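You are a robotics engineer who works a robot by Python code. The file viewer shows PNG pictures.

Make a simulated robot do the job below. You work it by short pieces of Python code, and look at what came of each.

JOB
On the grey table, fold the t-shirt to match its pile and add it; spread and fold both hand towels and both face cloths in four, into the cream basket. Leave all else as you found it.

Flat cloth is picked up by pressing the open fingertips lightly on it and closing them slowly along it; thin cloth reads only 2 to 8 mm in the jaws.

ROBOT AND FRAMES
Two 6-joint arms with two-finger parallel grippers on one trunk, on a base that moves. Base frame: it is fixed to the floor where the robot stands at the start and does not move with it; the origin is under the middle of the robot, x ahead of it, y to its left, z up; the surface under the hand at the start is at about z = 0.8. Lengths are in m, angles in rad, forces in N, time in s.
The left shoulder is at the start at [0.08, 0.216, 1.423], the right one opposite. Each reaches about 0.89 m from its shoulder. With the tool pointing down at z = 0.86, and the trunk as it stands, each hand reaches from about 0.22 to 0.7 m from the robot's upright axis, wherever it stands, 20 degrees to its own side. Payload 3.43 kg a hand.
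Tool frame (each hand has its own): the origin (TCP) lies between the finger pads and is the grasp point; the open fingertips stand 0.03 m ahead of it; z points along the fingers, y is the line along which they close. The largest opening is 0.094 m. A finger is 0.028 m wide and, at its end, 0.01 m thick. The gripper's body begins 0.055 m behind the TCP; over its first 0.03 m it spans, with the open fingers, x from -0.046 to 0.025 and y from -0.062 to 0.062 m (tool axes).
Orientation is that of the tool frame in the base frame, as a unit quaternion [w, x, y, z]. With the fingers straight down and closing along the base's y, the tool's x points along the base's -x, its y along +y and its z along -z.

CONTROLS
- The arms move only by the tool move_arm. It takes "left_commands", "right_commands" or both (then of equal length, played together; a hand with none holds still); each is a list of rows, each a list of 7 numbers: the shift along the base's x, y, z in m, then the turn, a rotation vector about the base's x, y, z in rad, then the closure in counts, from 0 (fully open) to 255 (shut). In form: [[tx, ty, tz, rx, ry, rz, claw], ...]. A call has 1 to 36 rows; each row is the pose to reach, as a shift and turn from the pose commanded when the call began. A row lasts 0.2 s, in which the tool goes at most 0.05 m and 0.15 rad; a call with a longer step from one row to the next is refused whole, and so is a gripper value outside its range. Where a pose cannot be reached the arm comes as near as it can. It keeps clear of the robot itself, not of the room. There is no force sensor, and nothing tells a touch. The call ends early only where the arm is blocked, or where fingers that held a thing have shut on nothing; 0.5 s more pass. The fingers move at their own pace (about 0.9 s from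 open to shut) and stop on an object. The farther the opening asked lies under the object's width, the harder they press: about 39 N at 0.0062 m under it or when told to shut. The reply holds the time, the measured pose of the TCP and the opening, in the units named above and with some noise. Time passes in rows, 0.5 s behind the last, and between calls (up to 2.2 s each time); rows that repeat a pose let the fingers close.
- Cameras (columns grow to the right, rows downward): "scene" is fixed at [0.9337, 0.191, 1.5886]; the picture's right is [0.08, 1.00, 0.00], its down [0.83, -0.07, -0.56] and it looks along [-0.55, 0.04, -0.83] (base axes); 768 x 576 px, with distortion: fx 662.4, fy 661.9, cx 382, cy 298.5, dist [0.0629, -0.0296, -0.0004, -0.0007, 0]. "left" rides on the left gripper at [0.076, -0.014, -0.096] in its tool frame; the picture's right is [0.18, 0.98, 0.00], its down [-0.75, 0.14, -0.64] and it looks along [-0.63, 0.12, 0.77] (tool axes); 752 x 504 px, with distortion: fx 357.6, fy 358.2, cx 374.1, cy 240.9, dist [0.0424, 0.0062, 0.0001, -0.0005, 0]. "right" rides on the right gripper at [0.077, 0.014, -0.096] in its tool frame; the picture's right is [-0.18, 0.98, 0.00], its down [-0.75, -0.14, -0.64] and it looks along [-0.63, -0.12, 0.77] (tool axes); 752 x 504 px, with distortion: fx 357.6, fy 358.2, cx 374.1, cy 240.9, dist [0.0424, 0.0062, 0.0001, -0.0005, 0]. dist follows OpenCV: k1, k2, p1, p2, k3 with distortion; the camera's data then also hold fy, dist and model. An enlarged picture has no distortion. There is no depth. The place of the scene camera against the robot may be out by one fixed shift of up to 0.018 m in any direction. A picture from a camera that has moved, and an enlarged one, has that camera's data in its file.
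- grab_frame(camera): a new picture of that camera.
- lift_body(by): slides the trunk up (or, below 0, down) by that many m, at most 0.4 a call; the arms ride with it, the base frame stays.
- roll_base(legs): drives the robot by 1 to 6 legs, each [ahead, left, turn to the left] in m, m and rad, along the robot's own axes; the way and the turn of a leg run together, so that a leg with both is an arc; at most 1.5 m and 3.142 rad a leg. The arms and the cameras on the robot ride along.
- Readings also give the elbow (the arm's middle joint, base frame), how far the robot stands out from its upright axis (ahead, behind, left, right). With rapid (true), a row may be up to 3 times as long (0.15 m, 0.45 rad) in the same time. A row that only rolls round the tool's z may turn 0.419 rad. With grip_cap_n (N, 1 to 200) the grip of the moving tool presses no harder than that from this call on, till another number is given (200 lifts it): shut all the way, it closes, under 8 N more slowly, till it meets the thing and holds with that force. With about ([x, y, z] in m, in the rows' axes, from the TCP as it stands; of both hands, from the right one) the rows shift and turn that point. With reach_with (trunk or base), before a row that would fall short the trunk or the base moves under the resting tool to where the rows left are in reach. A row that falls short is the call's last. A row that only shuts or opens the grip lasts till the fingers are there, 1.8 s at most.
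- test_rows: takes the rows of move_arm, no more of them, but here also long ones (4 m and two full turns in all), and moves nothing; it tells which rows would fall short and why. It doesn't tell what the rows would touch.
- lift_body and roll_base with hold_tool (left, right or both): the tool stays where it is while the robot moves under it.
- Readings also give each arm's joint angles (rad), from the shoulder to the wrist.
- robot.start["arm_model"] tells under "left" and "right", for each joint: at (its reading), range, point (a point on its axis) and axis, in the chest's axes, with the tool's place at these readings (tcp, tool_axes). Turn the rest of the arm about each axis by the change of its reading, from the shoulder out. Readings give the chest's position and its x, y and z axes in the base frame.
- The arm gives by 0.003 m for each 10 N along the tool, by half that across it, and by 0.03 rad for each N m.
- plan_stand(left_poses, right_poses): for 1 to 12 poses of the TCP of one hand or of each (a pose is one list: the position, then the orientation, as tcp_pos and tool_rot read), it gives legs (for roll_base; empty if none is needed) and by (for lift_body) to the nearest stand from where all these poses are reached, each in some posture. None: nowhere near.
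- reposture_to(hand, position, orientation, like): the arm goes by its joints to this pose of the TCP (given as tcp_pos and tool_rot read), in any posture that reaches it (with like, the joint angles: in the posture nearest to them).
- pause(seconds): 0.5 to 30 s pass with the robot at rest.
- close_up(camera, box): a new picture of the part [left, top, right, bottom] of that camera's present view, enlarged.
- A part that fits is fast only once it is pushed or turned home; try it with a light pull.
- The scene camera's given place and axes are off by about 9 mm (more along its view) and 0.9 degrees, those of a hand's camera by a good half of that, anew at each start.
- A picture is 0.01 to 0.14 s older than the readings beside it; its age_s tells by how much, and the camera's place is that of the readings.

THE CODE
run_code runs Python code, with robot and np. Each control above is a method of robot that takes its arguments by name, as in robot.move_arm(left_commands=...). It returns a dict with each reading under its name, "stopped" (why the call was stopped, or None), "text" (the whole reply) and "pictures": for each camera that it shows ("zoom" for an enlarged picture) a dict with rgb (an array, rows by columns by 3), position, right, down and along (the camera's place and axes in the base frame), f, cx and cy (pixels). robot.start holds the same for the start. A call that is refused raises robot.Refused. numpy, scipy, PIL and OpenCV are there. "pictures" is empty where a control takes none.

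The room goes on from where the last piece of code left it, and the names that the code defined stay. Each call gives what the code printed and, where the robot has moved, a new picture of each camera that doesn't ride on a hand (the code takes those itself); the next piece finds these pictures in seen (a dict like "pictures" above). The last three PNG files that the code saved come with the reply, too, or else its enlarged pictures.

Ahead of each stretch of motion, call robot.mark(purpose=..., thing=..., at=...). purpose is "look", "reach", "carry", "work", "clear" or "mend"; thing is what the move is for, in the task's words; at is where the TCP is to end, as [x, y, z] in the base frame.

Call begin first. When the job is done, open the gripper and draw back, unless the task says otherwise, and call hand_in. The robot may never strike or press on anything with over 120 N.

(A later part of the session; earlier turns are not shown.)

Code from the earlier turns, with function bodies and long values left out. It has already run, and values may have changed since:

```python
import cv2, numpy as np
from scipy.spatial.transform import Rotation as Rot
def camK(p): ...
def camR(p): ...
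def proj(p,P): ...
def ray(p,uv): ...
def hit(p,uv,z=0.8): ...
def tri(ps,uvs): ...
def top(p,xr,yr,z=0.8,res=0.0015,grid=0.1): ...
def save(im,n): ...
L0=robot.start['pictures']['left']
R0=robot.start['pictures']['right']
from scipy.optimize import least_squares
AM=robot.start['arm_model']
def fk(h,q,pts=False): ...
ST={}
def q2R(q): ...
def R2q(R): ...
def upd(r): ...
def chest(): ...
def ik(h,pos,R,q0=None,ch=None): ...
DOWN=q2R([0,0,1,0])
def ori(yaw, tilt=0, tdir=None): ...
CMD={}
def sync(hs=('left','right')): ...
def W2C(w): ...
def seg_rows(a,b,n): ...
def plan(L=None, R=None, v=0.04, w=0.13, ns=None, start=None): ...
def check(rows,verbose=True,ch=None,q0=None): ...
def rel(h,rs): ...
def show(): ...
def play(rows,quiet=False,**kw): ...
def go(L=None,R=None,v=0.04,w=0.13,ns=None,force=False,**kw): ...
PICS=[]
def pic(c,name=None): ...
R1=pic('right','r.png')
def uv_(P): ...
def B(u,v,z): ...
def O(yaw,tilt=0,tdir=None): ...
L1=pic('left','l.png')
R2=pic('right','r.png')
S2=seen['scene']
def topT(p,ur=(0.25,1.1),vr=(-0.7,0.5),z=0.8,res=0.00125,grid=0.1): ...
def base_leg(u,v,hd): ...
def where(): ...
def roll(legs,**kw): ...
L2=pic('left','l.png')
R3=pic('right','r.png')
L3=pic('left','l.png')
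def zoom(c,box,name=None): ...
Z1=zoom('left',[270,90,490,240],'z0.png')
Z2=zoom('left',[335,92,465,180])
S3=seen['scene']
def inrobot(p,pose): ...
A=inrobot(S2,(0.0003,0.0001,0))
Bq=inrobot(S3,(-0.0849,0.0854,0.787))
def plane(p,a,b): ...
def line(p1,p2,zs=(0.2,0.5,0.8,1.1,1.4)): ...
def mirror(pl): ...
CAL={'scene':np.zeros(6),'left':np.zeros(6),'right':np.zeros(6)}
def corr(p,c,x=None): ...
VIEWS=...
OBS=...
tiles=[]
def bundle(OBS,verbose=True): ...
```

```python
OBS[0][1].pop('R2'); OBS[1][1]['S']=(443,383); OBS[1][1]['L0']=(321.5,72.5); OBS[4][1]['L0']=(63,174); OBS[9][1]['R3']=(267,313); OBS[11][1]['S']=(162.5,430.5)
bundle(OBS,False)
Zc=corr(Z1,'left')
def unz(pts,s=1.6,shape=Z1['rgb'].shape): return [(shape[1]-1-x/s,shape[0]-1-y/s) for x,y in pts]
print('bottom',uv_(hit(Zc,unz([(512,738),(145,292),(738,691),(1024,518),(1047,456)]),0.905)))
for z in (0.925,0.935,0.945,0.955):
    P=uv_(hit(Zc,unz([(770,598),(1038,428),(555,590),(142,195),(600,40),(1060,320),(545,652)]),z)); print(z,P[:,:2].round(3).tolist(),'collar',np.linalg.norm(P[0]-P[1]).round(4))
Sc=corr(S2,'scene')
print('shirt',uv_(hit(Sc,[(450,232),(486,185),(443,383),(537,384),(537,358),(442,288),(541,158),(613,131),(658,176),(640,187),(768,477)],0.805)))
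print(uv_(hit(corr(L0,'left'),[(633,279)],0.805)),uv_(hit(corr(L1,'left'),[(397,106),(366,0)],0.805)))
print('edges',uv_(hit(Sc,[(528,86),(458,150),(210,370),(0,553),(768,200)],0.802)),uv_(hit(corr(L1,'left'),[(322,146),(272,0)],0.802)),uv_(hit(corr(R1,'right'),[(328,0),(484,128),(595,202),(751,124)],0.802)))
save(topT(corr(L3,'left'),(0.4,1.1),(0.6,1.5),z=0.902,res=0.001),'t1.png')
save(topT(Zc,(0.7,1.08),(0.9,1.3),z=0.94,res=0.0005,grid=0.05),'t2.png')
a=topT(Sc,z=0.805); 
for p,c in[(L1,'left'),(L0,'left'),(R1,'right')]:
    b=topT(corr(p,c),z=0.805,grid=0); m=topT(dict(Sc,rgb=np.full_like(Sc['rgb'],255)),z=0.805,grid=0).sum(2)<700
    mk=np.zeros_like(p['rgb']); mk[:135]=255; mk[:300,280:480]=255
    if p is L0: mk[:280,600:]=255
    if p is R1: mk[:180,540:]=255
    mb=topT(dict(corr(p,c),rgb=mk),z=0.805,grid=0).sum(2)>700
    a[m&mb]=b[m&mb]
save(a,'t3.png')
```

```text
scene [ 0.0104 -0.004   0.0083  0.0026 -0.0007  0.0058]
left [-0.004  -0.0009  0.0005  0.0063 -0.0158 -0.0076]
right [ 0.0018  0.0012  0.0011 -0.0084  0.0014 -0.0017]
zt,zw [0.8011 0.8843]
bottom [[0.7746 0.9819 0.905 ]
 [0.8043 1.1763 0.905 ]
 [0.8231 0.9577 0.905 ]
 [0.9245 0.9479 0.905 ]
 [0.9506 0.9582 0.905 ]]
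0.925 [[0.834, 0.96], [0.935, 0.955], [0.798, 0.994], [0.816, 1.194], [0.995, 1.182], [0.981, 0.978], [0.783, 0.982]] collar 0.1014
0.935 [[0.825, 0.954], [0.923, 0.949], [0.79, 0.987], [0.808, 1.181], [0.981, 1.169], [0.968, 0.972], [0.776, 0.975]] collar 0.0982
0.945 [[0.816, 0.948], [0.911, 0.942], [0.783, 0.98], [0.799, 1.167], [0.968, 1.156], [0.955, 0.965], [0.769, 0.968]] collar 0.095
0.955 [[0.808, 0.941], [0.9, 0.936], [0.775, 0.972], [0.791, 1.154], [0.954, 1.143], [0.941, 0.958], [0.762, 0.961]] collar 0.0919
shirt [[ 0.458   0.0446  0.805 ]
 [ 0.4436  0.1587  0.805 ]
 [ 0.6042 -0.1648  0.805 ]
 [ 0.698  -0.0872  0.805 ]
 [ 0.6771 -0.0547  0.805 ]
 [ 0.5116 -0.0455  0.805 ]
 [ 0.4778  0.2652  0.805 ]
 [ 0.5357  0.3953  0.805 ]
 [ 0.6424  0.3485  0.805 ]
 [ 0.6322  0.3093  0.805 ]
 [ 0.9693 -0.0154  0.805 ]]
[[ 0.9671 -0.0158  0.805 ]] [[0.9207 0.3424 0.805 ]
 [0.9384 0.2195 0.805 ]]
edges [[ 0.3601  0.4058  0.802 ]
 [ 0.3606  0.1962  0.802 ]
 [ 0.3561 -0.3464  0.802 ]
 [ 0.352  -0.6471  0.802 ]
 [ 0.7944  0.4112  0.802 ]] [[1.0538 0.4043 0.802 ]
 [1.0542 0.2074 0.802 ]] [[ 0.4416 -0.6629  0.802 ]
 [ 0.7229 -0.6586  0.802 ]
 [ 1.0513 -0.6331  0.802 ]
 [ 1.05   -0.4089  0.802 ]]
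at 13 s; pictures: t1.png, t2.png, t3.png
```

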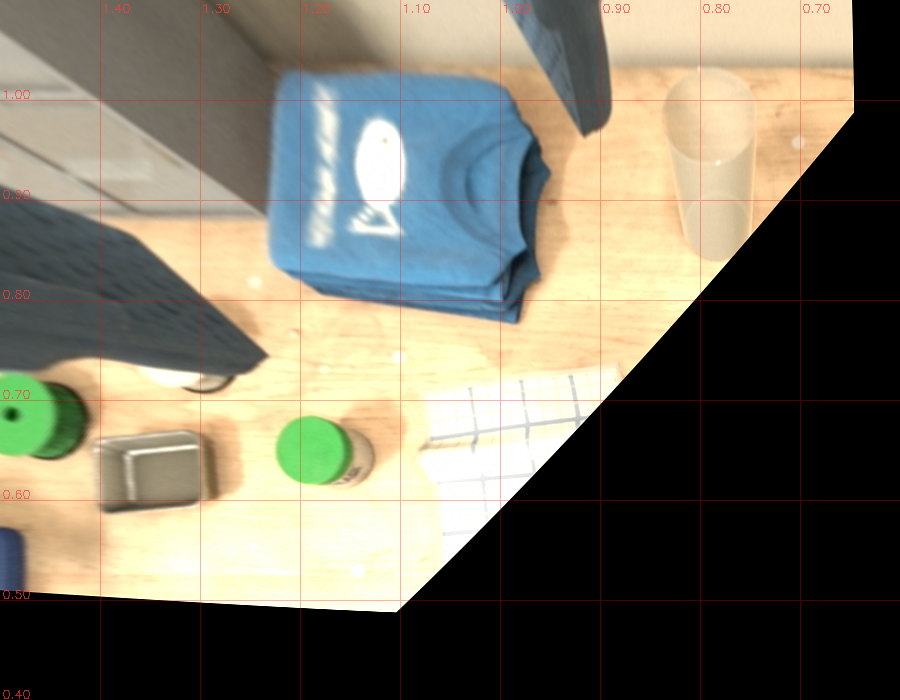

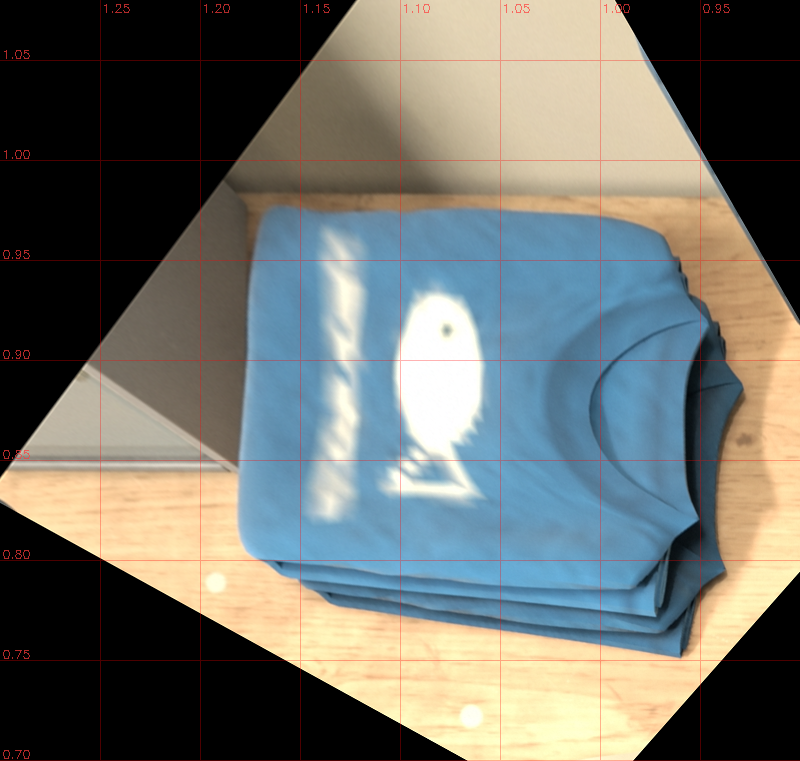

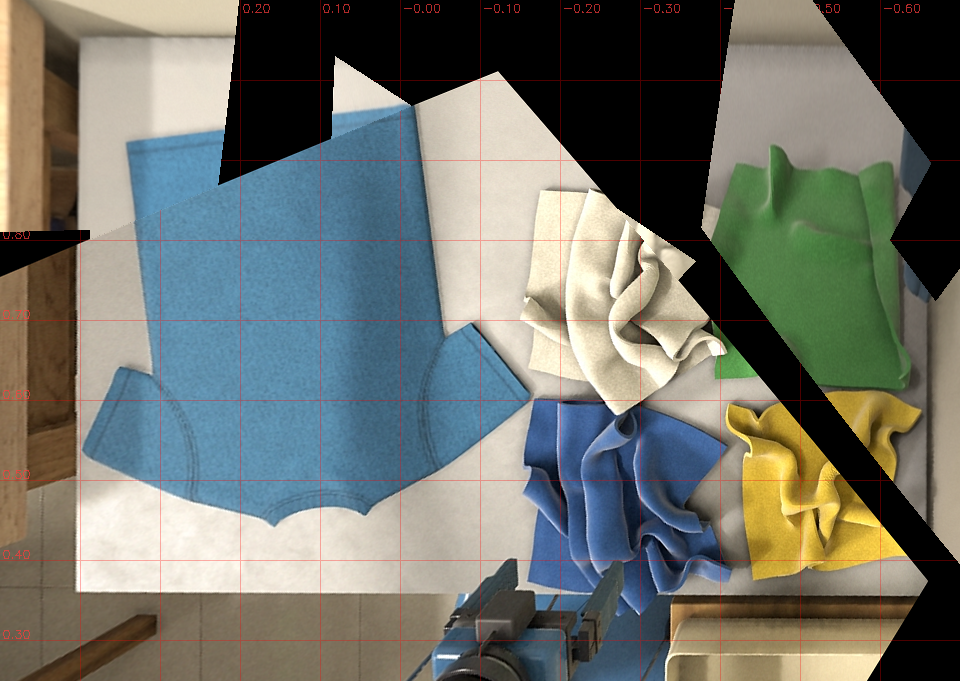

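```python
A1,D1=np.hypot(0.1758,0.319),np.arctan2(0.1758,0.319)-0.40177
A2,D2=np.hypot(0.3035,0.1004),np.arctan2(0.3035,-0.1004)-2.00608
RG=np.array(AM['left']['range'])
def Ry(a): c,s=np.cos(a),np.sin(a); return np.array([[c,0,s],[0,1,0],[-s,0,c]])
def Rz(a): c,s=np.cos(a),np.sin(a); return np.array([[c,-s,0],[s,c,0],[0,0,1]])
DM=DOWN.as_matrix()
def aik(h,pos,Rm,cp,cR,flip=False):
    sg=1 if h=='left' else -1
    p=cR.T@(pos-cp); R=cR.T@Rm; sh=np.array([0.0797,0.2156*sg,0]); w=p-0.205*R[:,2]; d=w-sh
    a=np.arctan2(d[1],d[0]); r=np.hypot(d[0],d[1]); Dd=np.hypot(r,d[2])
    c=(Dd*Dd-A1*A1-A2*A2)/(2*A1*A2); over=max(0,Dd-(A1+A2)); b=np.arccos(np.clip(c,-1,1))
    t1=np.arctan2(r,-d[2])-np.arctan2(A2*np.sin(b),A1+A2*np.cos(b))
    q2=t1-D1; q4=t1+b-D2-q2
    F=Rz(a)@Ry(-(q2+q4)); M=F.T@R@DM.T   # Rz(q5)Ry(-q6)Rz(q7)
    q6=-np.arccos(np.clip(M[2,2],-1,1)); q5=np.arctan2(M[1,2],M[0,2]); q7=np.arctan2(M[2,1],-M[2,0])
    if flip: q6=-q6; q5=(q5+2*np.pi)%(2*np.pi)-np.pi; q7=(q7+2*np.pi)%(2*np.pi)-np.pi
    q=np.array([a*sg,q2,0,q4,q5*sg,q6,q7*sg])
    el=sh+A1*np.array([np.sin(t1)*np.cos(a),np.sin(t1)*np.sin(a),-np.cos(t1)])
    m=np.minimum(q-RG[:,0],RG[:,1]-q); m[2]=9; m[3]=min(q4-0.40,RG[3,1]-q4)
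    mm=m.min()-10*over
    W=lambda x: cR@x+cp
    return q,mm,(W(sh),W(el),W(w),pos,Rm)
cp,cR=chest()
for h in('left','right'): print(aik(h,np.array(ST[h+'_tcp_pos']),q2R(ST[h+'_tool_rot']).as_matrix(),cp,cR)[:2],ST[h+'_joint angles'])
def spheres(g):
    sh,el,w,p,R=g; S=[]
    for s in np.linspace(0,1,6): S.append([*(sh+(el-sh)*s),0.055])
    for s in np.linspace(0.17,1,6): S.append([*(el+(w-el)*s),0.047])
    for l,r in [((0,0,-0.15),0.042),((0,0,-0.11),0.042),((0,0.035,-0.08),0.036),((0,-0.035,-0.08),0.036),((-0.025,0,-0.075),0.026),((0.077,0,-0.105),0.028),((0.045,0,-0.12),0.02),((0,0,-0.03),0.03),((0,0,0.01),0.022)]:
        S.append([*(p+R@np.array(l)),r])
    return np.array(S)
def clear(ga,gb):
    a,b=spheres(ga),spheres(gb); return (np.linalg.norm(a[:,None,:3]-b[None,:,:3],axis=2)-a[:,None,3]-b[None,:,3]).min()
def stand(u,v,hd,z): return B(u,v,z),Rz(np.radians(hd+45))
def evalrows(rows,st):
    mm=9;cl=9
    n=len(next(iter(rows.values())))
    for i in range(n):
        G=[]
        for h in rows:
            q,m,g=aik(h,rows[h][i][0],rows[h][i][1].as_matrix(),*st); mm=min(mm,m); G.append(g)
        if len(G)==2: cl=min(cl,clear(*G))
    return mm,cl
SC=np.array([0.4508,0.1017]); SA=7.1
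def SH(s,t,z):
    a=np.radians(SA); p=SC+s*np.array([np.cos(a),np.sin(a)])+t*np.array([-np.sin(a),np.cos(a)]); return B(p[0],p[1],z)
def dirT(deg): return B(np.cos(np.radians(deg)),np.sin(np.radians(deg)),0)
ZD=np.array([0,0,1.])
def tcp_of(tip,R): return np.array(tip)-0.03*R.apply([0,0,1])
def sidefold(side,s,t0,R0,roll,n=7,tf=0.09):
    out=[]; r=abs(t0)-tf
    for a in np.linspace(0,1,n):
        th=a*np.pi; R=Rot.from_rotvec(dirT(SA)*side*np.radians(roll)*a)*R0
        out.append([tcp_of(SH(s,side*(tf+r*np.cos(th)),0.805+0.02*a+0.85*r*np.sin(th)),R),R,255])
    return out
import itertools,time
res={}
t0=time.time()
for side in(-1,1):
  for far in('left','right'):
    near='right' if far=='left' else 'left'; Lr=[]
    for tn,tfar in [(0,30),(30,30),(35,15),(20,40)]:
      rows={far:sidefold(side,0.475,0.165,O(SA,tfar),35),near:sidefold(side,0.16,0.245,O(SA+side*15,tn),35)}
      for u0,v0,hd,z in itertools.product([0.12,0.2],[0.03,0.1,0.17],[-40,-20,0,20,40],[1.25,1.33,1.42]):
        mm,cl=evalrows(rows,stand(u0,v0,hd,z)); Lr.append((min(mm*0.3,cl),round(mm,2),round(cl,3),tn,tfar,u0,v0,hd,z))
    Lr.sort(reverse=True); print(side,'far',far); [print('  ',x[1:]) for x in Lr[:5]]
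print(time.time()-t0)
```

```text
(array([ 0.7465,  1.173 ,  0.    ,  0.7054,  0.0349, -1.4573, -0.1217]), np.float64(0.3053747777729564)) [0.747, 1.169, 0.0, 0.712, 0.035, -1.459, -0.122]
(array([-0.6872,  0.5965,  0.    ,  1.2776, -0.0276, -1.7715, -0.1032]), np.float64(0.23566563275477925)) [-0.688, 0.595, 0.0, 1.281, -0.028, -1.772, -0.103]
-1 far left
   (np.float64(0.07), np.float64(-0.044), 35, 15, 0.2, 0.17, -20, 1.25)
   (np.float64(0.35), np.float64(-0.049), 35, 15, 0.2, 0.17, -40, 1.33)
   (np.float64(0.14), np.float64(-0.052), 35, 15, 0.2, 0.1, -20, 1.33)
   (np.float64(-0.2), np.float64(-0.015), 35, 15, 0.2, 0.17, -40, 1.42)
   (np.float64(0.19), np.float64(-0.063), 35, 15, 0.2, 0.17, -40, 1.25)
-1 far right
   (np.float64(-0.16), np.float64(-0.048), 0, 30, 0.2, 0.03, 40, 1.25)
   (np.float64(0.06), np.float64(-0.051), 20, 40, 0.2, 0.1, 20, 1.25)
   (np.float64(0.13), np.float64(-0.052), 20, 40, 0.2, 0.17, 20, 1.25)
   (np.float64(0.09), np.float64(-0.054), 20, 40, 0.2, 0.03, 40, 1.25)
   (np.float64(0.23), np.float64(-0.056), 20, 40, 0.12, 0.03, 40, 1.25)
1 far left
   (np.float64(0.16), np.float64(-0.036), 35, 15, 0.2, 0.17, -40, 1.42)
   (np.float64(0.07), np.float64(-0.05), 20, 40, 0.2, 0.1, -20, 1.25)
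   (np.float64(0.05), np.float64(-0.054), 20, 40, 0.2, 0.03, 0, 1.25)
   (np.float64(-0.04), np.float64(-0.055), 20, 40, 0.2, 0.03, 20, 1.25)
   (np.float64(0.14), np.float64(-0.055), 20, 40, 0.12, 0.03, 0, 1.25)
1 far right
   (np.float64(0.26), np.float64(-0.053), 35, 15, 0.2, 0.03, 40, 1.33)
   (np.float64(-0.2), np.float64(-0.062), 30, 30, 0.2, 0.17, 40, 1.25)
   (np.float64(-0.17), np.float64(-0.063), 20, 40, 0.12, 0.1, 20, 1.25)
   (np.float64(-0.01), np.float64(-0.07), 20, 40, 0.12, 0.03, 40, 1.25)
   (np.float64(-0.15), np.float64(-0.07), 20, 40, 0.2, 0.03, 40, 1.25)
2.1994738578796387
at 13 s; pictures: none, as the robot has not moved
```

```python
from scipy.optimize import minimize, differential_evolution
def mkfold(side,far,x,n=7):
    near='right' if far=='left' else 'left'
    tn,tfar,rn,rf,yn,yf=x
    return {far:sidefold(side,0.475,0.165,O(SA+yf,tfar),rf,n),near:sidefold(side,0.16,0.245,O(SA+yn,tn),rn,n)}
def obj(x,side,far):
    mm,cl=evalrows(mkfold(side,far,x[4:]),stand(*x[:4]))
    return -min(mm*0.3,cl,0.035)-0.0002*(x[6]+x[7])/2
for side in(-1,1):
  for far in('left','right'):
    bd=[(0.05,0.22),(0.03,0.17),(-45,45),(1.27,1.5),(0,40),(-10,40),(0,45),(0,45),(-35,35),(-30,30)]
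    s=differential_evolution(obj,bd,args=(side,far),maxiter=25,popsize=8,seed=1,polish=False)
    print(side,far,s.x.round(2),np.round(evalrows(mkfold(side,far,s.x[4:]),stand(*s.x[:4])),3))
```

```text
-1 left [  0.22   0.16 -30.97   1.4   35.85  18.94  20.69  44.35  23.2  -24.13] [0.258 0.037]
-1 right [  0.21   0.05  44.25   1.41  35.7   -3.59  32.13   3.82 -30.08 -11.22] [0.303 0.034]
1 left [  0.2    0.15 -32.01   1.45  39.27   2.34  44.98   4.69  15.88 -16.98] [0.214 0.053]
1 right [  0.21   0.05  35.32   1.4   37.24  28.71  15.24  44.99 -34.2   20.97] [0.359 0.038]
at 13 s; pictures: none, as the robot has not moved
```

```python
def safe_go(L=None,R=None,v=0.04,w=0.13,ns=None,mc=0.0,**kw):
    rows=plan(L,R,v,w,ns); return safe_play(rows,mc=mc,**kw)
def full(rows):
    n=len(next(iter(rows.values())))
    return {h:(rows[h] if h in rows else [CMD[h]]*n) for h in('left','right')}
def safe_play(rows,mc=0.0,mm0=0.0,**kw):
    mm,cl=evalrows(full(rows),chest()); print('margin %.2f clear %.3f rows %d'%(mm,cl,len(next(iter(rows.values())))))
    if mm<mm0 or cl<mc: 
        fr=full(rows)
        for i in range(len(fr['left'])):
            a=aik('left',fr['left'][i][0],fr['left'][i][1].as_matrix(),*chest()); b=aik('right',fr['right'][i][0],fr['right'][i][1].as_matrix(),*chest())
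            c=clear(a[2],b[2])
            if min(a[1],b[1])<mm0 or c<mc: print(i,a[0].round(2),round(a[1],2),b[0].round(2),round(b[1],2),round(c,3))
        raise RuntimeError('bad plan')
    return play(rows,**kw)
tl=B(0.30,0.74,1.04)
robot.mark(purpose='look',thing='table legs and own base',at=list(tl))
safe_go(L=[(tl,O(-70,14,55),0)],R=[(B(0.48,-0.02,1.0),O(15,12,10),0)],w=0.145)
L4=pic('left','l.png'); L4c=corr(L4,'left')
save(topT(L4c,(-0.3,0.8),(-0.4,1.0),z=0.25,res=0.0015),'t1.png')
```

```text
margin 0.05 clear 0.281 rows 13
  left [-0.3097  0.7346  1.0403] err [ 0.0014 -0.0008  0.0003] w 0.094 q [1.08, 0.264, 0.0, 1.936, 0.03, -1.955, -2.292]
  right [0.3546 0.3246 0.9995] err [ 0.001  -0.0007 -0.0005] w 0.094 q [-0.18, 0.099, 0.0, 2.018, 0.002, -1.908, -0.082]
  t 16.1 chest [-0.0849, 0.0857, 1.4233] base [-0.0852, 0.0857, 0.787]
at 16 s; pictures: scene, l.png, t1.png
```

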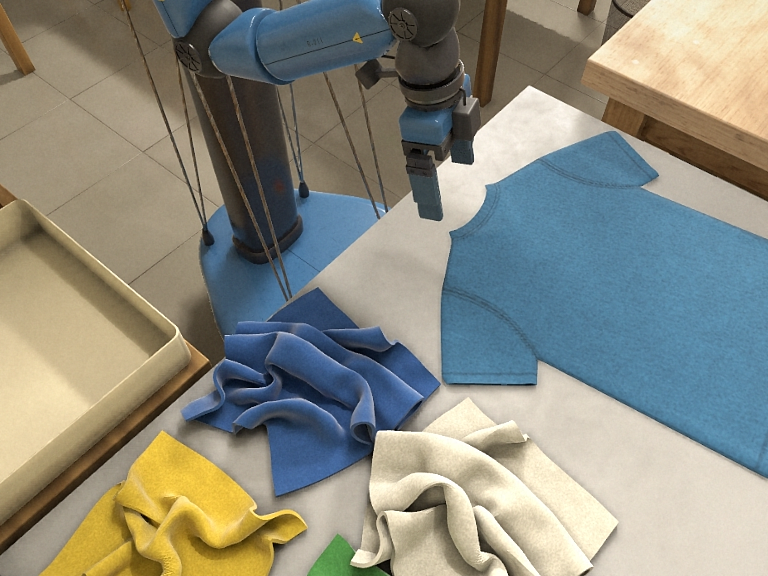

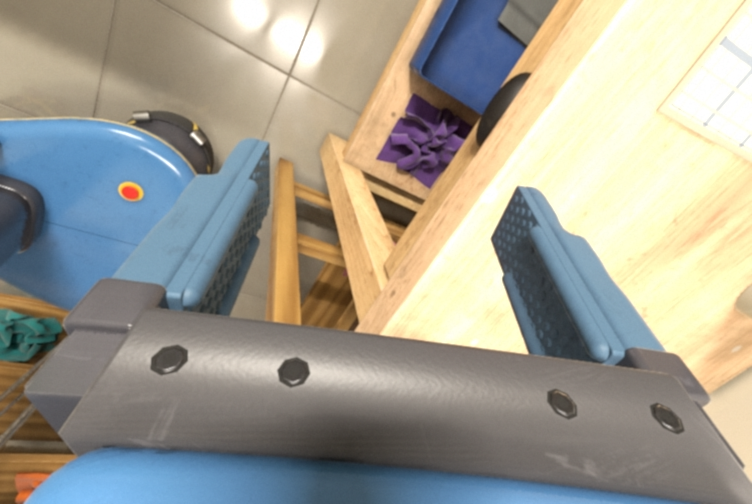

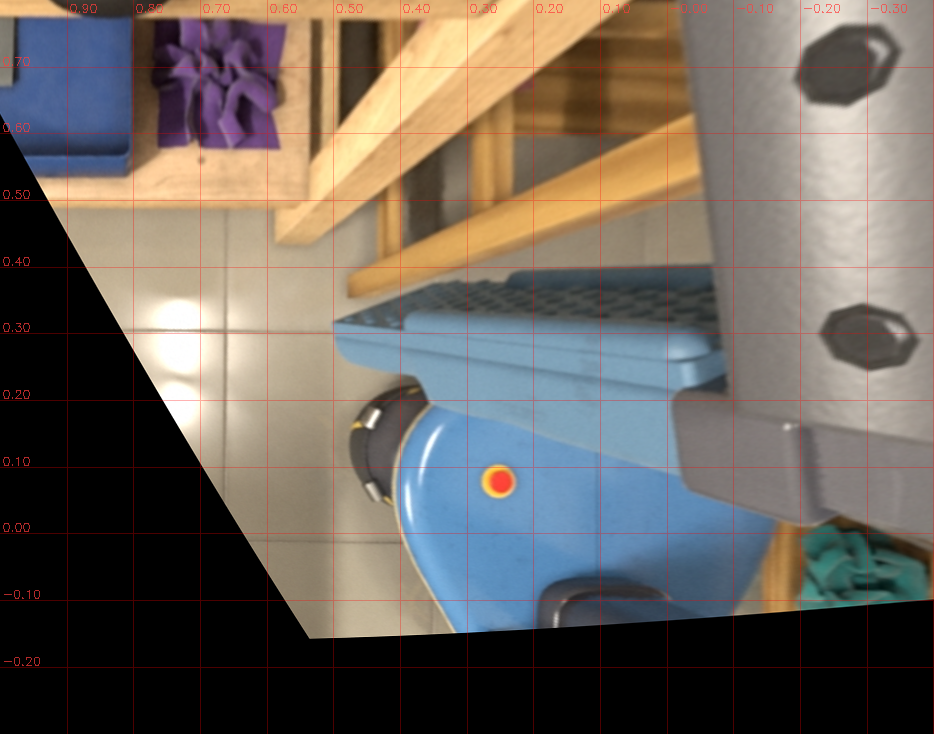

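```python
Z=zoom('left',[110,90,410,340],'z1.png')
Z=zoom('left',[0,260,200,504],'z2.png')
print('leg foot',uv_(hit(L4c,[(279,158),(294,162)],0)))
print('bench foot',uv_(hit(L4c,[(320,150),(329,133),(347,140)],0)))
for z in(0.08,0.12,0.16): print('wheel',z,uv_(hit(L4c,[(127,120),(140,111),(175,113),(200,128),(213,150),(213,172)],z))[:,:2].round(3).tolist())
for z in(0.1,0.15,0.2,0.25): print('shelf',z,uv_(hit(L4c,[(300,305),(322,270),(297,190),(297,245),(345,155),(420,0)],z))[:,:2].round(3).tolist())
print('plate',uv_(hit(L4c,[(0,118),(90,118),(140,128),(180,155),(198,178),(0,277),(70,312)],0.25))[:,:2].round(3).tolist())
for z in(0.15,0.2,0.25,0.3): print('stand shelf',z,uv_(hit(L4c,[(0,295),(60,310)],z))[:,:2].round(3).tolist())
```

```text
leg foot [[0.3842 0.3894 0.    ]
 [0.4313 0.3971 0.    ]]
bench foot [[0.4898 0.4692 0.    ]
 [0.4924 0.5311 0.    ]
 [0.5539 0.5365 0.    ]]
wheel 0.08 [[0.003, 0.349], [0.025, 0.385], [0.097, 0.417], [0.16, 0.406], [0.205, 0.362], [0.224, 0.298]]
wheel 0.12 [[0.013, 0.365], [0.033, 0.4], [0.102, 0.431], [0.163, 0.421], [0.207, 0.378], [0.224, 0.316]]
wheel 0.16 [[0.022, 0.381], [0.041, 0.415], [0.108, 0.445], [0.166, 0.435], [0.208, 0.394], [0.225, 0.335]]
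shelf 0.1 [[0.653, -0.083], [0.661, 0.097], [0.457, 0.352], [0.536, 0.164], [0.542, 0.515], [0.534, 0.947]]
shelf 0.15 [[0.634, -0.041], [0.641, 0.13], [0.447, 0.372], [0.522, 0.194], [0.527, 0.528], [0.52, 0.939]]
shelf 0.2 [[0.614, 0.0], [0.621, 0.163], [0.437, 0.393], [0.508, 0.224], [0.513, 0.541], [0.506, 0.931]]
shelf 0.25 [[0.594, 0.042], [0.6, 0.196], [0.427, 0.414], [0.494, 0.254], [0.499, 0.554], [0.492, 0.923]]
plate [[-0.149, 0.321], [-0.018, 0.391], [0.067, 0.412], [0.151, 0.387], [0.201, 0.347], [-0.123, -0.092], [0.022, -0.17]]
stand shelf 0.15 [[-0.159, -0.257], [-0.027, -0.276]]
stand shelf 0.2 [[-0.138, -0.204], [-0.014, -0.222]]
stand shelf 0.25 [[-0.118, -0.152], [0.0, -0.169]]
stand shelf 0.3 [[-0.098, -0.099], [0.014, -0.115]]
at 16 s; pictures: z1.png, z2.png
```

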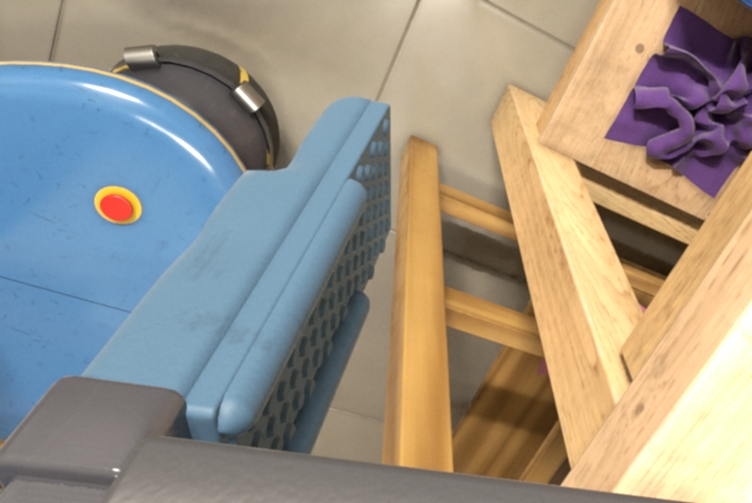

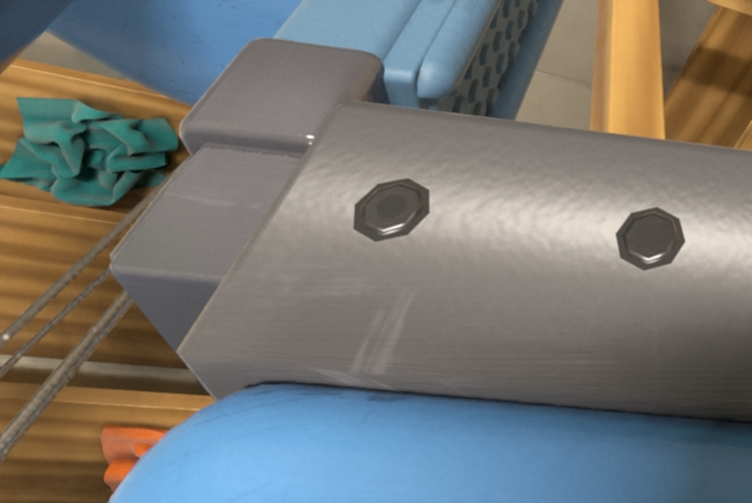

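```python
def rectd(p,r):
    dx=max(r[0]-p[0],0,p[0]-r[1]); dy=max(r[2]-p[1],0,p[1]-r[3]); return np.hypot(dx,dy)
LOW=[(0.38,1.05,0.34,0.40),(0.60,1.05,-0.66,0.4),(0.38,1.05,-0.66,-0.57),(-0.16,0.345,-0.7,-0.335),(0.485,1.05,0.465,1.75),(-0.22,-0.14,1.11,1.2)]
TOPS=[(0.353,1.05,-0.66,0.41),(0.435,1.05,0.42,1.75),(-0.16,0.345,-0.7,-0.335),(-0.9,-0.10,1.08,1.95)]
def baseclear(u,v,hd):
    c,s=np.cos(np.radians(hd)),np.sin(np.radians(hd)); T=lambda x,y:(u+c*x-s*y,v+s*x+c*y)
    C=[(0.11,0.19,0.135),(0.11,-0.19,0.135),(-0.22,0,0.15),(0.11,0,0.15),(-0.05,0.13,0.14),(-0.05,-0.13,0.14)]
    lo=min(rectd(T(x,y),r)-rr for x,y,rr in C for r in LOW)
    hi=min(rectd(T(x,y),r)-0.01 for x,y in[(0.05,0.175),(0.05,-0.175),(-0.2,0.17),(-0.2,-0.17)] for r in TOPS)
    return min(lo,hi)
def obj2(x):
    st=stand(*x[:4]); bc=baseclear(*x[:3]); val=[]
    for side,xx in((-1,x[4:10]),(1,x[10:16])):
        mm,cl=evalrows(mkfold(side,'left',xx,5),st); val+=[mm*0.3,cl]
    return -min(min(val),bc,0.03)-0.00012*(x[6]+x[7]+x[12]+x[13])/4+0.0001*(abs(x[9])+abs(x[15])+abs(x[8]+15)+abs(x[14]-15))/4
bd=[(0.12,0.22),(0.04,0.12),(-50,-20),(1.3,1.5)]+[(20,40),(-10,40),(0,45),(0,45),(-35,35),(-30,30)]*2
t0=time.time(); s=differential_evolution(obj2,bd,maxiter=90,popsize=6,seed=2,polish=False); x=s.x
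print(x.round(2),time.time()-t0,baseclear(*x[:3]))
for side,xx in((-1,x[4:10]),(1,x[10:16])): print(evalrows(mkfold(side,'left',xx,13),stand(*x[:4])))
```

```text
[  0.19   0.06 -29.31   1.38  38.41  10.45   2.03  44.17  34.22   4.8
  34.99  -5.31  44.27  11.45  28.06   1.58] 26.74776864051819 0.02661168147654181
(np.float64(0.09023686328577807), np.float64(0.030249563578758056))
(np.float64(0.10358217399188441), np.float64(0.027461950081358977))
at 16 s; pictures: none, as the robot has not moved
```

```python
def arc(side,s,t0,R0,R1,n=9,tf=0.09,zend=0.825,k=0.85,s1=None):
    out=[]; r=abs(t0)-tf; d=(R1*R0.inv()).as_rotvec(); s1=s if s1 is None else s1
    for a in np.linspace(0,1,n):
        th=a*np.pi; R=Rot.from_rotvec(d*a)*R0
        out.append([tcp_of(SH(s+(s1-s)*a,side*(tf+r*np.cos(th)),0.803+(zend-0.803)*a+k*r*np.sin(th)),R),R,255])
    return out
def rollS(side,deg,R): return Rot.from_rotvec(dirT(SA)*side*np.radians(deg))*R
for z in(1.38,1.423,1.46):
  st=stand(0.19,0.065,-30,z)
  for tfar,rf in((10,44),(20,44),(30,44),(30,30)):
    o=[]
    for y0,y1,r1,tn in[(15,5,0,38),(15,15,0,38),(20,10,-10,38),(20,20,0,38),(10,10,-15,38),(10,10,0,50)]:
        rows={'left':arc(-1,0.475,0.165,O(SA,tfar),rollS(-1,rf,O(SA,tfar))),'right':arc(-1,0.15,0.25,O(SA+y0,35),rollS(-1,r1,O(SA+y1,tn)))}
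        o.append(np.round(evalrows(rows,st),3).tolist())
    print(z,tfar,rf,o)
print()
for z in(1.38,1.423,1.46):
  st=stand(0.19,0.065,-30,z)
  for tfar,rf in((0,10),(0,30),(10,30),(20,30)):
    o=[]
    for y0,y1,r1,tn in[(0,0,45,35),(10,10,45,35),(20,20,45,35),(20,10,35,35),(30,20,45,35),(10,10,30,38)]:
        rows={'left':arc(1,0.475,0.165,O(SA,tfar),rollS(1,rf,O(SA,tfar))),'right':arc(1,0.15,0.25,O(SA+y0,35),rollS(1,r1,O(SA+y1,tn)))}
        o.append(np.round(evalrows(rows,st),3).tolist())
    print(z,tfar,rf,o)
save(cv2.resize(seen['scene']['rgb'][20:240,340:520],None,fx=4,fy=4,interpolation=cv2.INTER_CUBIC),'a.png')
Z=zoom('scene',[330,20,530,230],'z1.png')
```

```text
1.38 10 44 [[0.158, 0.003], [0.158, 0.01], [0.158, 0.014], [0.158, 0.015], [0.158, 0.016], [0.158, 0.019]]
1.38 20 44 [[0.444, -0.018], [0.444, -0.01], [0.444, -0.004], [0.444, -0.004], [0.444, -0.002], [0.444, -0.006]]
1.38 30 44 [[0.522, -0.025], [0.562, -0.012], [0.565, -0.005], [0.57, -0.006], [0.56, -0.003], [0.504, -0.011]]
1.38 30 30 [[0.522, -0.034], [0.562, -0.02], [0.565, -0.014], [0.57, -0.014], [0.56, -0.012], [0.504, -0.018]]
1.423 10 44 [[-0.314, 0.039], [-0.314, 0.045], [-0.314, 0.047], [-0.314, 0.048], [-0.314, 0.048], [-0.314, 0.054]]
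1.423 20 44 [[0.136, 0.01], [0.136, 0.02], [0.136, 0.024], [0.136, 0.024], [0.136, 0.025], [0.136, 0.028]]
1.423 30 44 [[0.337, -0.017], [0.337, 0.001], [0.337, 0.014], [0.337, 0.011], [0.337, 0.016], [0.337, 0.018]]
1.423 30 30 [[0.337, -0.027], [0.337, -0.009], [0.337, 0.008], [0.337, 0.001], [0.337, 0.009], [0.337, 0.01]]
1.46 10 44 [[-0.527, 0.066], [-0.527, 0.074], [-0.527, 0.081], [-0.527, 0.079], [-0.527, 0.08], [-0.527, 0.085]]
1.46 20 44 [[-0.321, 0.03], [-0.321, 0.043], [-0.321, 0.056], [-0.321, 0.05], [-0.321, 0.057], [-0.321, 0.058]]
1.46 30 44 [[-0.193, 0.005], [-0.193, 0.019], [-0.193, 0.038], [-0.193, 0.027], [-0.193, 0.04], [-0.193, 0.035]]
1.46 30 30 [[-0.193, -0.006], [-0.193, 0.008], [-0.193, 0.026], [-0.193, 0.016], [-0.193, 0.035], [-0.193, 0.027]]

1.38 0 10 [[-0.356, -0.005], [-0.21, -0.004], [0.139, -0.003], [0.139, -0.006], [0.261, -0.004], [-0.21, -0.003]]
1.38 0 30 [[-0.356, -0.001], [-0.21, -0.001], [-0.196, -0.001], [-0.196, -0.003], [-0.196, -0.003], [-0.21, -0.001]]
1.38 10 30 [[-0.356, -0.049], [-0.21, -0.044], [0.139, -0.044], [0.139, -0.048], [0.261, -0.045], [-0.21, -0.042]]
1.38 20 30 [[-0.356, -0.085], [-0.21, -0.088], [0.139, -0.08], [0.139, -0.091], [0.261, -0.078], [-0.21, -0.083]]
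1.423 0 10 [[-0.6, 0.021], [-0.46, 0.029], [-0.349, 0.034], [-0.349, 0.024], [-0.272, 0.033], [-0.46, 0.025]]
1.423 0 30 [[-0.6, 0.022], [-0.46, 0.028], [-0.426, 0.034], [-0.426, 0.023], [-0.426, 0.032], [-0.46, 0.025]]
1.423 10 30 [[-0.6, -0.02], [-0.46, -0.019], [-0.349, -0.016], [-0.349, -0.023], [-0.272, -0.016], [-0.46, -0.018]]
1.423 20 30 [[-0.6, -0.065], [-0.46, -0.061], [-0.349, -0.052], [-0.349, -0.065], [-0.272, -0.057], [-0.46, -0.063]]
1.46 0 10 [[-0.824, 0.054], [-0.688, 0.062], [-0.58, 0.067], [-0.58, 0.057], [-0.506, 0.066], [-0.688, 0.058]]
1.46 0 30 [[-0.824, 0.056], [-0.688, 0.063], [-0.639, 0.068], [-0.639, 0.058], [-0.639, 0.066], [-0.688, 0.06]]
1.46 10 30 [[-0.824, 0.006], [-0.688, 0.009], [-0.58, 0.013], [-0.58, 0.004], [-0.506, 0.01], [-0.688, 0.008]]
1.46 20 30 [[-0.824, -0.038], [-0.688, -0.032], [-0.58, -0.031], [-0.58, -0.036], [-0.506, -0.036], [-0.688, -0.035]]
at 16 s; pictures: a.png, z1.png
```

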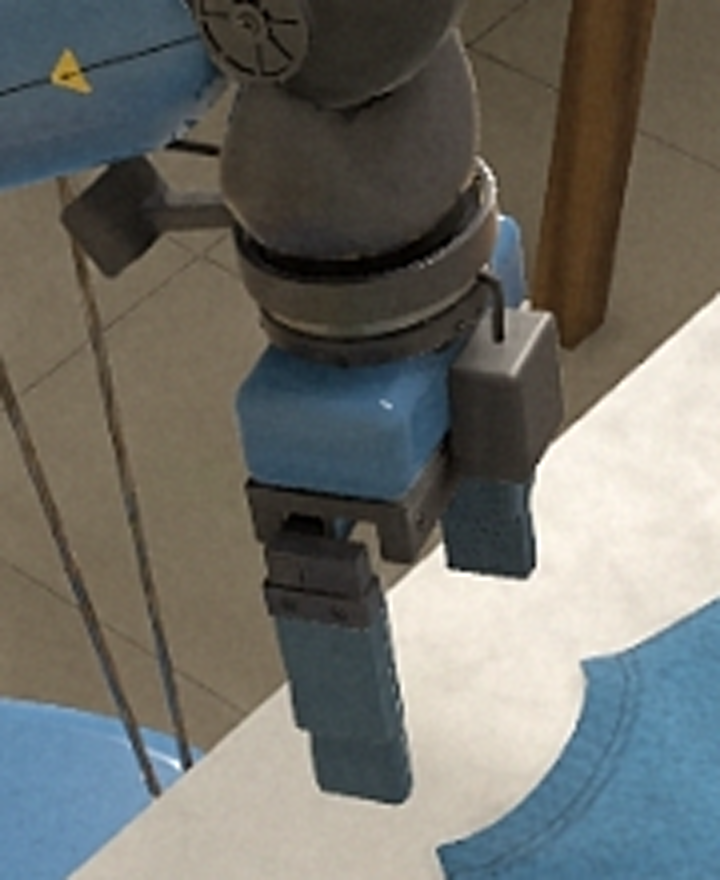

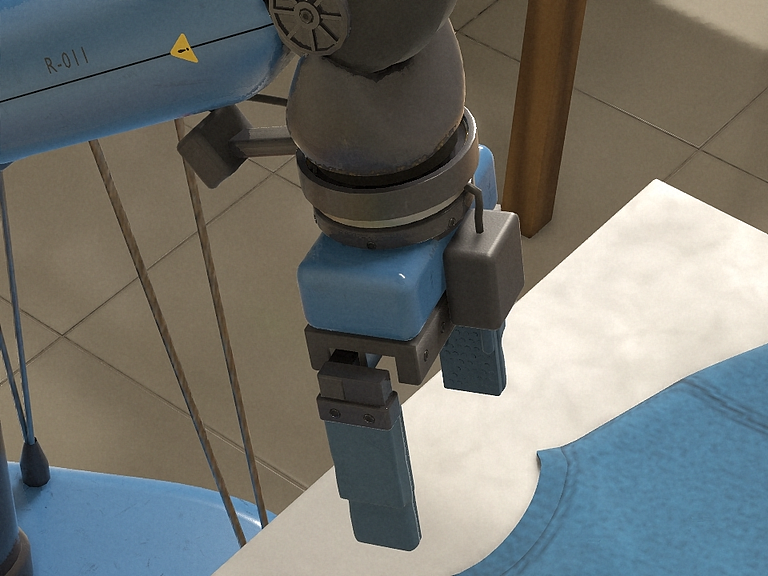

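```python
def pathclear(u,v,hd):
    cp,cR=chest(); p=uv_(cp)[0]; h0=np.degrees(np.arctan2(cR[1,0],cR[0,0]))-45; leg=base_leg(u,v,hd); m=9; x=np.array(p[:2]); N=40
    for i in range(N):
        h=np.radians(h0)+leg[2]*(i+.5)/N; x=x+np.array([[np.cos(h),-np.sin(h)],[np.sin(h),np.cos(h)]])@np.array(leg[:2])/N
        m=min(m,baseclear(x[0],x[1],np.degrees(h)))
    return round(m,3),x
print(pathclear(0.195,0.075,-29))
ZT=0.801
def tcpP(P,R):
    # P: point under the middle of the fingertips, P[2] = height of their lowest edge
    M=R.as_matrix(); return np.array(P)-0.03*M[:,2]+ZD*0.013*abs(M[2,0])
RL0=O(SA,20); RR0=O(SA+20,30)
gl=SH(0.482,-0.153,ZT); gr=SH(0.147,-0.232,ZT)
robot.mark(purpose='reach',thing='t-shirt, right hem corner and right sleeve',at=list(tcpP(gl,RL0)))
r=roll([base_leg(0.195,0.075,-29)])
C40=W2C(0.04)
safe_go(L=[(B(0.85,0.22,0.97),O(-25,15,0),C40*0.5),(tcpP(gl+ZD*0.035,RL0),RL0,C40)],R=[(B(0.58,-0.2,0.94),O(15,22),C40*0.5),(tcpP(gr+ZD*0.035,RR0),RR0,C40)],w=0.145)
def overlay(p,c,pts,name,scale=1):
    q=corr(p,c); im=p['rgb'].copy()
    for P in pts:
        uv=proj(q,P)[0]
        if abs(uv[0])<3000: cv2.drawMarker(im,(int(round(uv[0])),int(round(uv[1]))),(255,0,0),0,9,1)
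    save(im,name)
def fingerpts(P,R,w):
    M=R.as_matrix(); y=M[:,1].copy(); y[2]=0; y/=np.linalg.norm(y); x=np.cross(y,ZD)
    return [np.array(P)+sy*y*(w/2+k)+sx*x*0.013 for sy in(-1,1) for sx in(-1,1) for k in(0,0.01)]
L5=pic('left'); R5=pic('right')
overlay(L5,'left',fingerpts(gl+ZD*0.004,RL0,0.04)+[SH(0.497,-0.181,0.805)],'l.png'); overlay(R5,'right',fingerpts(gr+ZD*0.004,RR0,0.04)+[SH(0.222,-0.218,0.805)],'r.png')
```

```text
(np.float64(-0.012), array([0.195, 0.075]))
stopped None
base uv [0.1929 0.0758 1.4233] hd -29.097104291748074 out [0.51, 0.36, 0.69, 0.33] L [0.7575 0.4685 1.0408] R [ 0.5435 -0.2826  1.0005]
margin 0.06 clear 0.204 rows 17
  left [0.6596 0.6689 0.8675] err [ 0.0022 -0.     -0.0011] w 0.0406 q [0.086, 0.628, 0.0, 0.77, -0.197, -1.11, 0.607]
  right [0.5181 0.3496 0.8673] err [ 0.0025 -0.0003 -0.0012] w 0.0402 q [-0.471, 0.019, 0.0, 1.616, 0.271, -1.187, -0.552]
  t 23.0 chest [0.086, 0.1903, 1.4233] base [0.0829, 0.1888, 0.279]
at 23 s; pictures: scene, l.png, r.png
```

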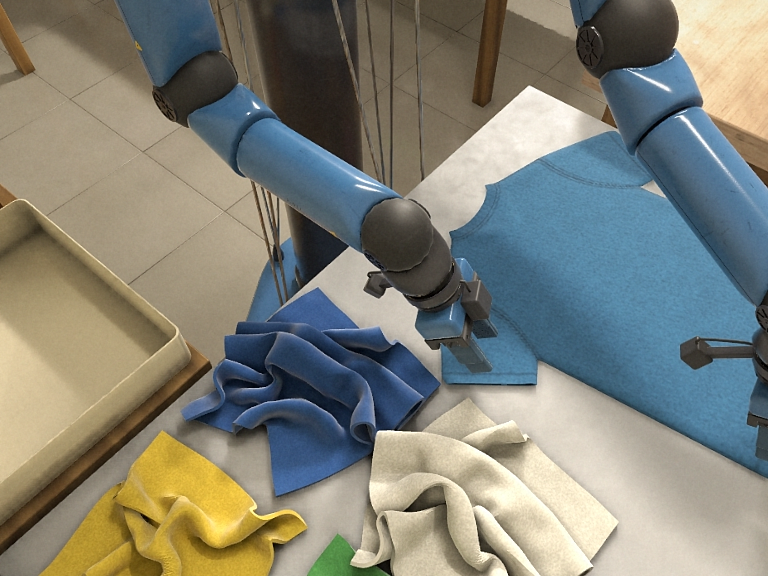

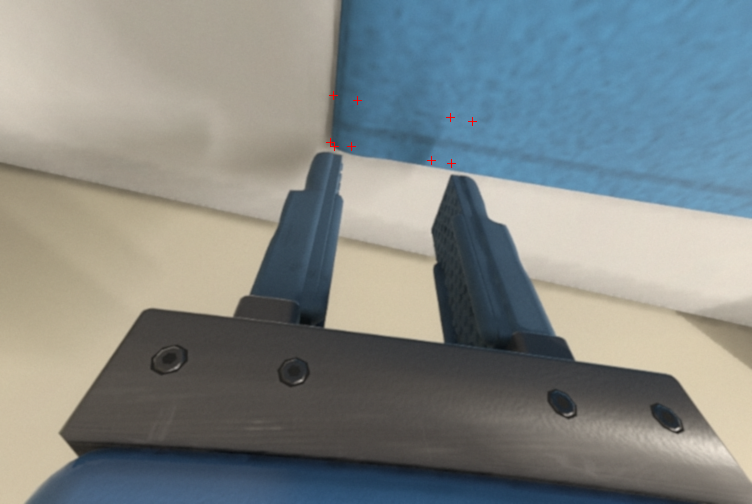

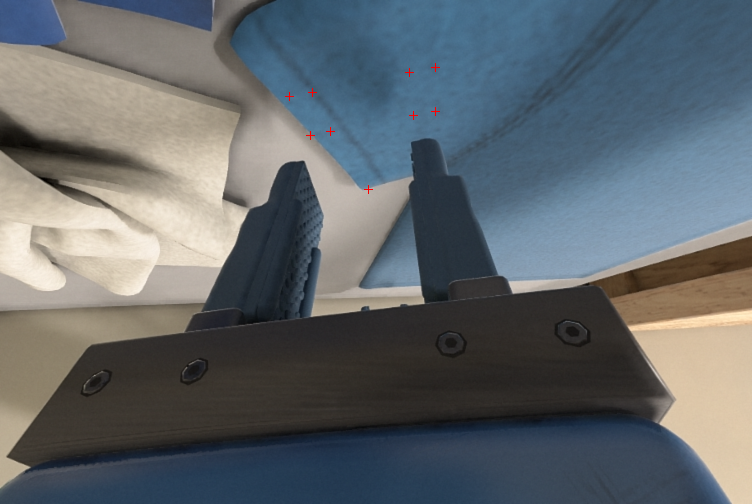

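```python
def resync(hs=('left','right')):
    for h in hs: CMD[h][0]=np.array(ST[h+'_tcp_pos'],float)
resync()
gl=SH(0.483,-0.152,0.8015); gr=SH(0.147,-0.232,0.8015)
safe_go(L=[(tcpP(gl+ZD*0.008,RL0),RL0,C40),(tcpP(gl,RL0),RL0,C40)],R=[(tcpP(gr+ZD*0.008,RR0),RR0,C40),(tcpP(gr,RR0),RR0,C40)],v=[0.015,0.004])
print(play.r['text'])
L6=pic('left','l.png'); R6=pic('right','r.png')
```

```text
margin 0.14 clear 0.204 rows 4
  left [0.6565 0.6703 0.8355] err [-0.0007 -0.      0.0014] w 0.0406 q [0.089, 0.693, 0.0, 0.541, -0.218, -0.948, 0.642]
  right [0.5153 0.3505 0.8355] err [-0.0003  0.0006  0.0015] w 0.0402 q [-0.478, 0.026, 0.0, 1.508, 0.279, -1.086, -0.576]
  t 24.2 chest [0.0849, 0.19, 1.4234] base [0.0829, 0.1888, 0.279]
t: 24.2
left_tcp_pos: [0.6565, 0.6703, 0.8355]
left_tool_rot: [0.154, -0.431, 0.886, 0.076]
left_width: 0.0406
left_joint angles: [0.089, 0.693, 0.0, 0.541, -0.218, -0.948, 0.642]
left_elbow: [0.346, 0.513, 1.168]
right_tcp_pos: [0.5153, 0.3505, 0.8355]
right_tool_rot: [0.207, -0.568, 0.782, 0.154]
right_width: 0.0402
right_joint angles: [-0.478, 0.026, 0.0, 1.508, 0.279, -1.086, -0.576]
right_elbow: [0.255, 0.037, 1.062]
left joints allow a turn about the tool's z of: [3.665, -2.269]
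right joints allow a turn about the tool's z of: [3.491, -2.443]
trunk travel left (down, up): [-0.755, 0.085]
robot x, y, heading: [0.0829, 0.1888, 0.279]
stands out: [0.72, 0.36, 0.35, 0.33]
chest position: [0.0849, 0.19, 1.4234]
chest axes: [[0.9618, 0.2739, 0.0002], [-0.2739, 0.9618, 0.0001], [-0.0002, -0.0002, 1.0]]
at 25 s; pictures: scene, l.png, r.png
```

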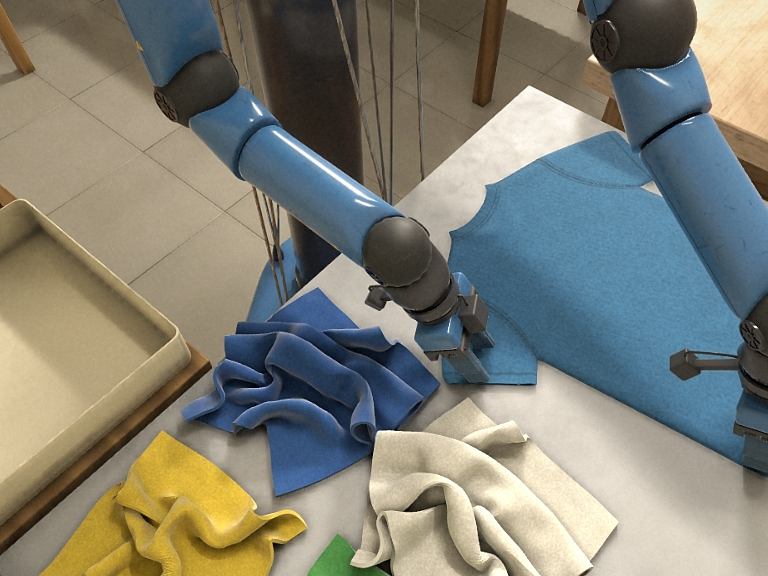

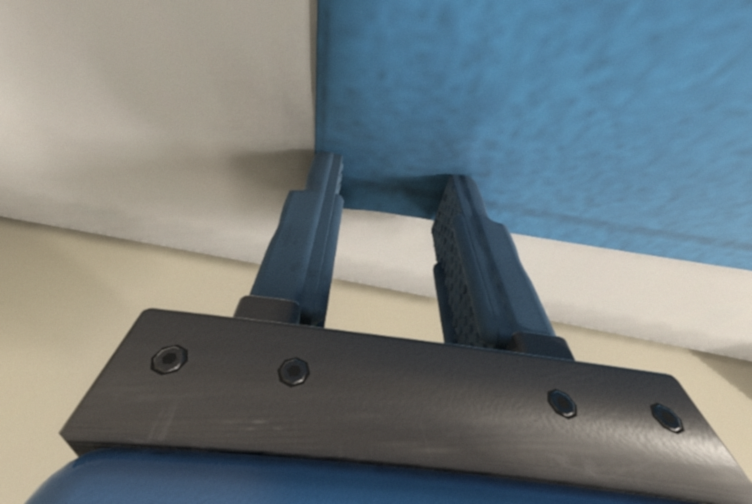

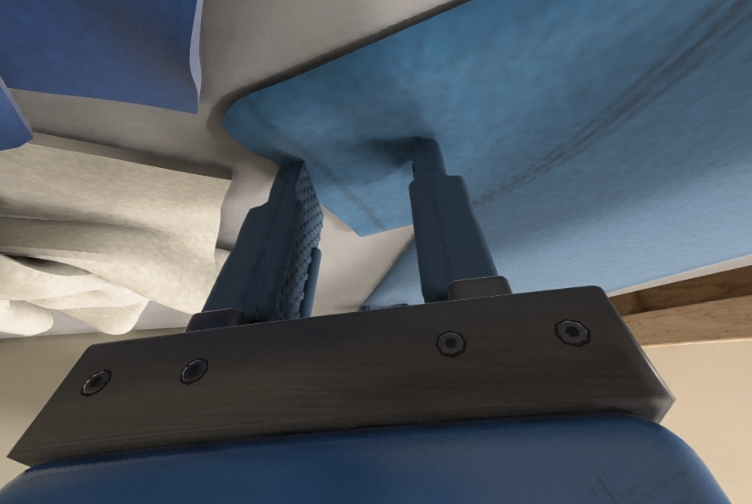

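```python
def ydir(R):
    y=R.apply([0,1,0]); y[2]=0; return y/np.linalg.norm(y)
robot.mark(purpose='reach',thing='t-shirt, right hem corner and right sleeve',at=list(CMD['left'][0]))
safe_go(L=[(CMD['left'][0]+ydir(RL0)*0.011,None,255),(None,None,255)],R=[(CMD['right'][0]+ydir(RR0)*0.011,None,255),(None,None,255)],ns=[7,2])
L7=pic('left','l.png'); R7=pic('right','r.png')
```

```text
margin 0.13 clear 0.205 rows 9
  left [0.648  0.6769 0.8353] err [-0.0005 -0.0002  0.0012] w 0.0047 q [0.106, 0.651, 0.0, 0.618, -0.208, -0.976, 0.613]
  right [0.5045 0.3532 0.8354] err [-0.0006 -0.0001  0.0014] w 0.0043 q [-0.506, 0.007, 0.0, 1.527, 0.265, -1.073, -0.543]
  t 26.7 chest [0.085, 0.1898, 1.4233] base [0.0829, 0.1888, 0.279]
at 27 s; pictures: scene, l.png, r.png
```

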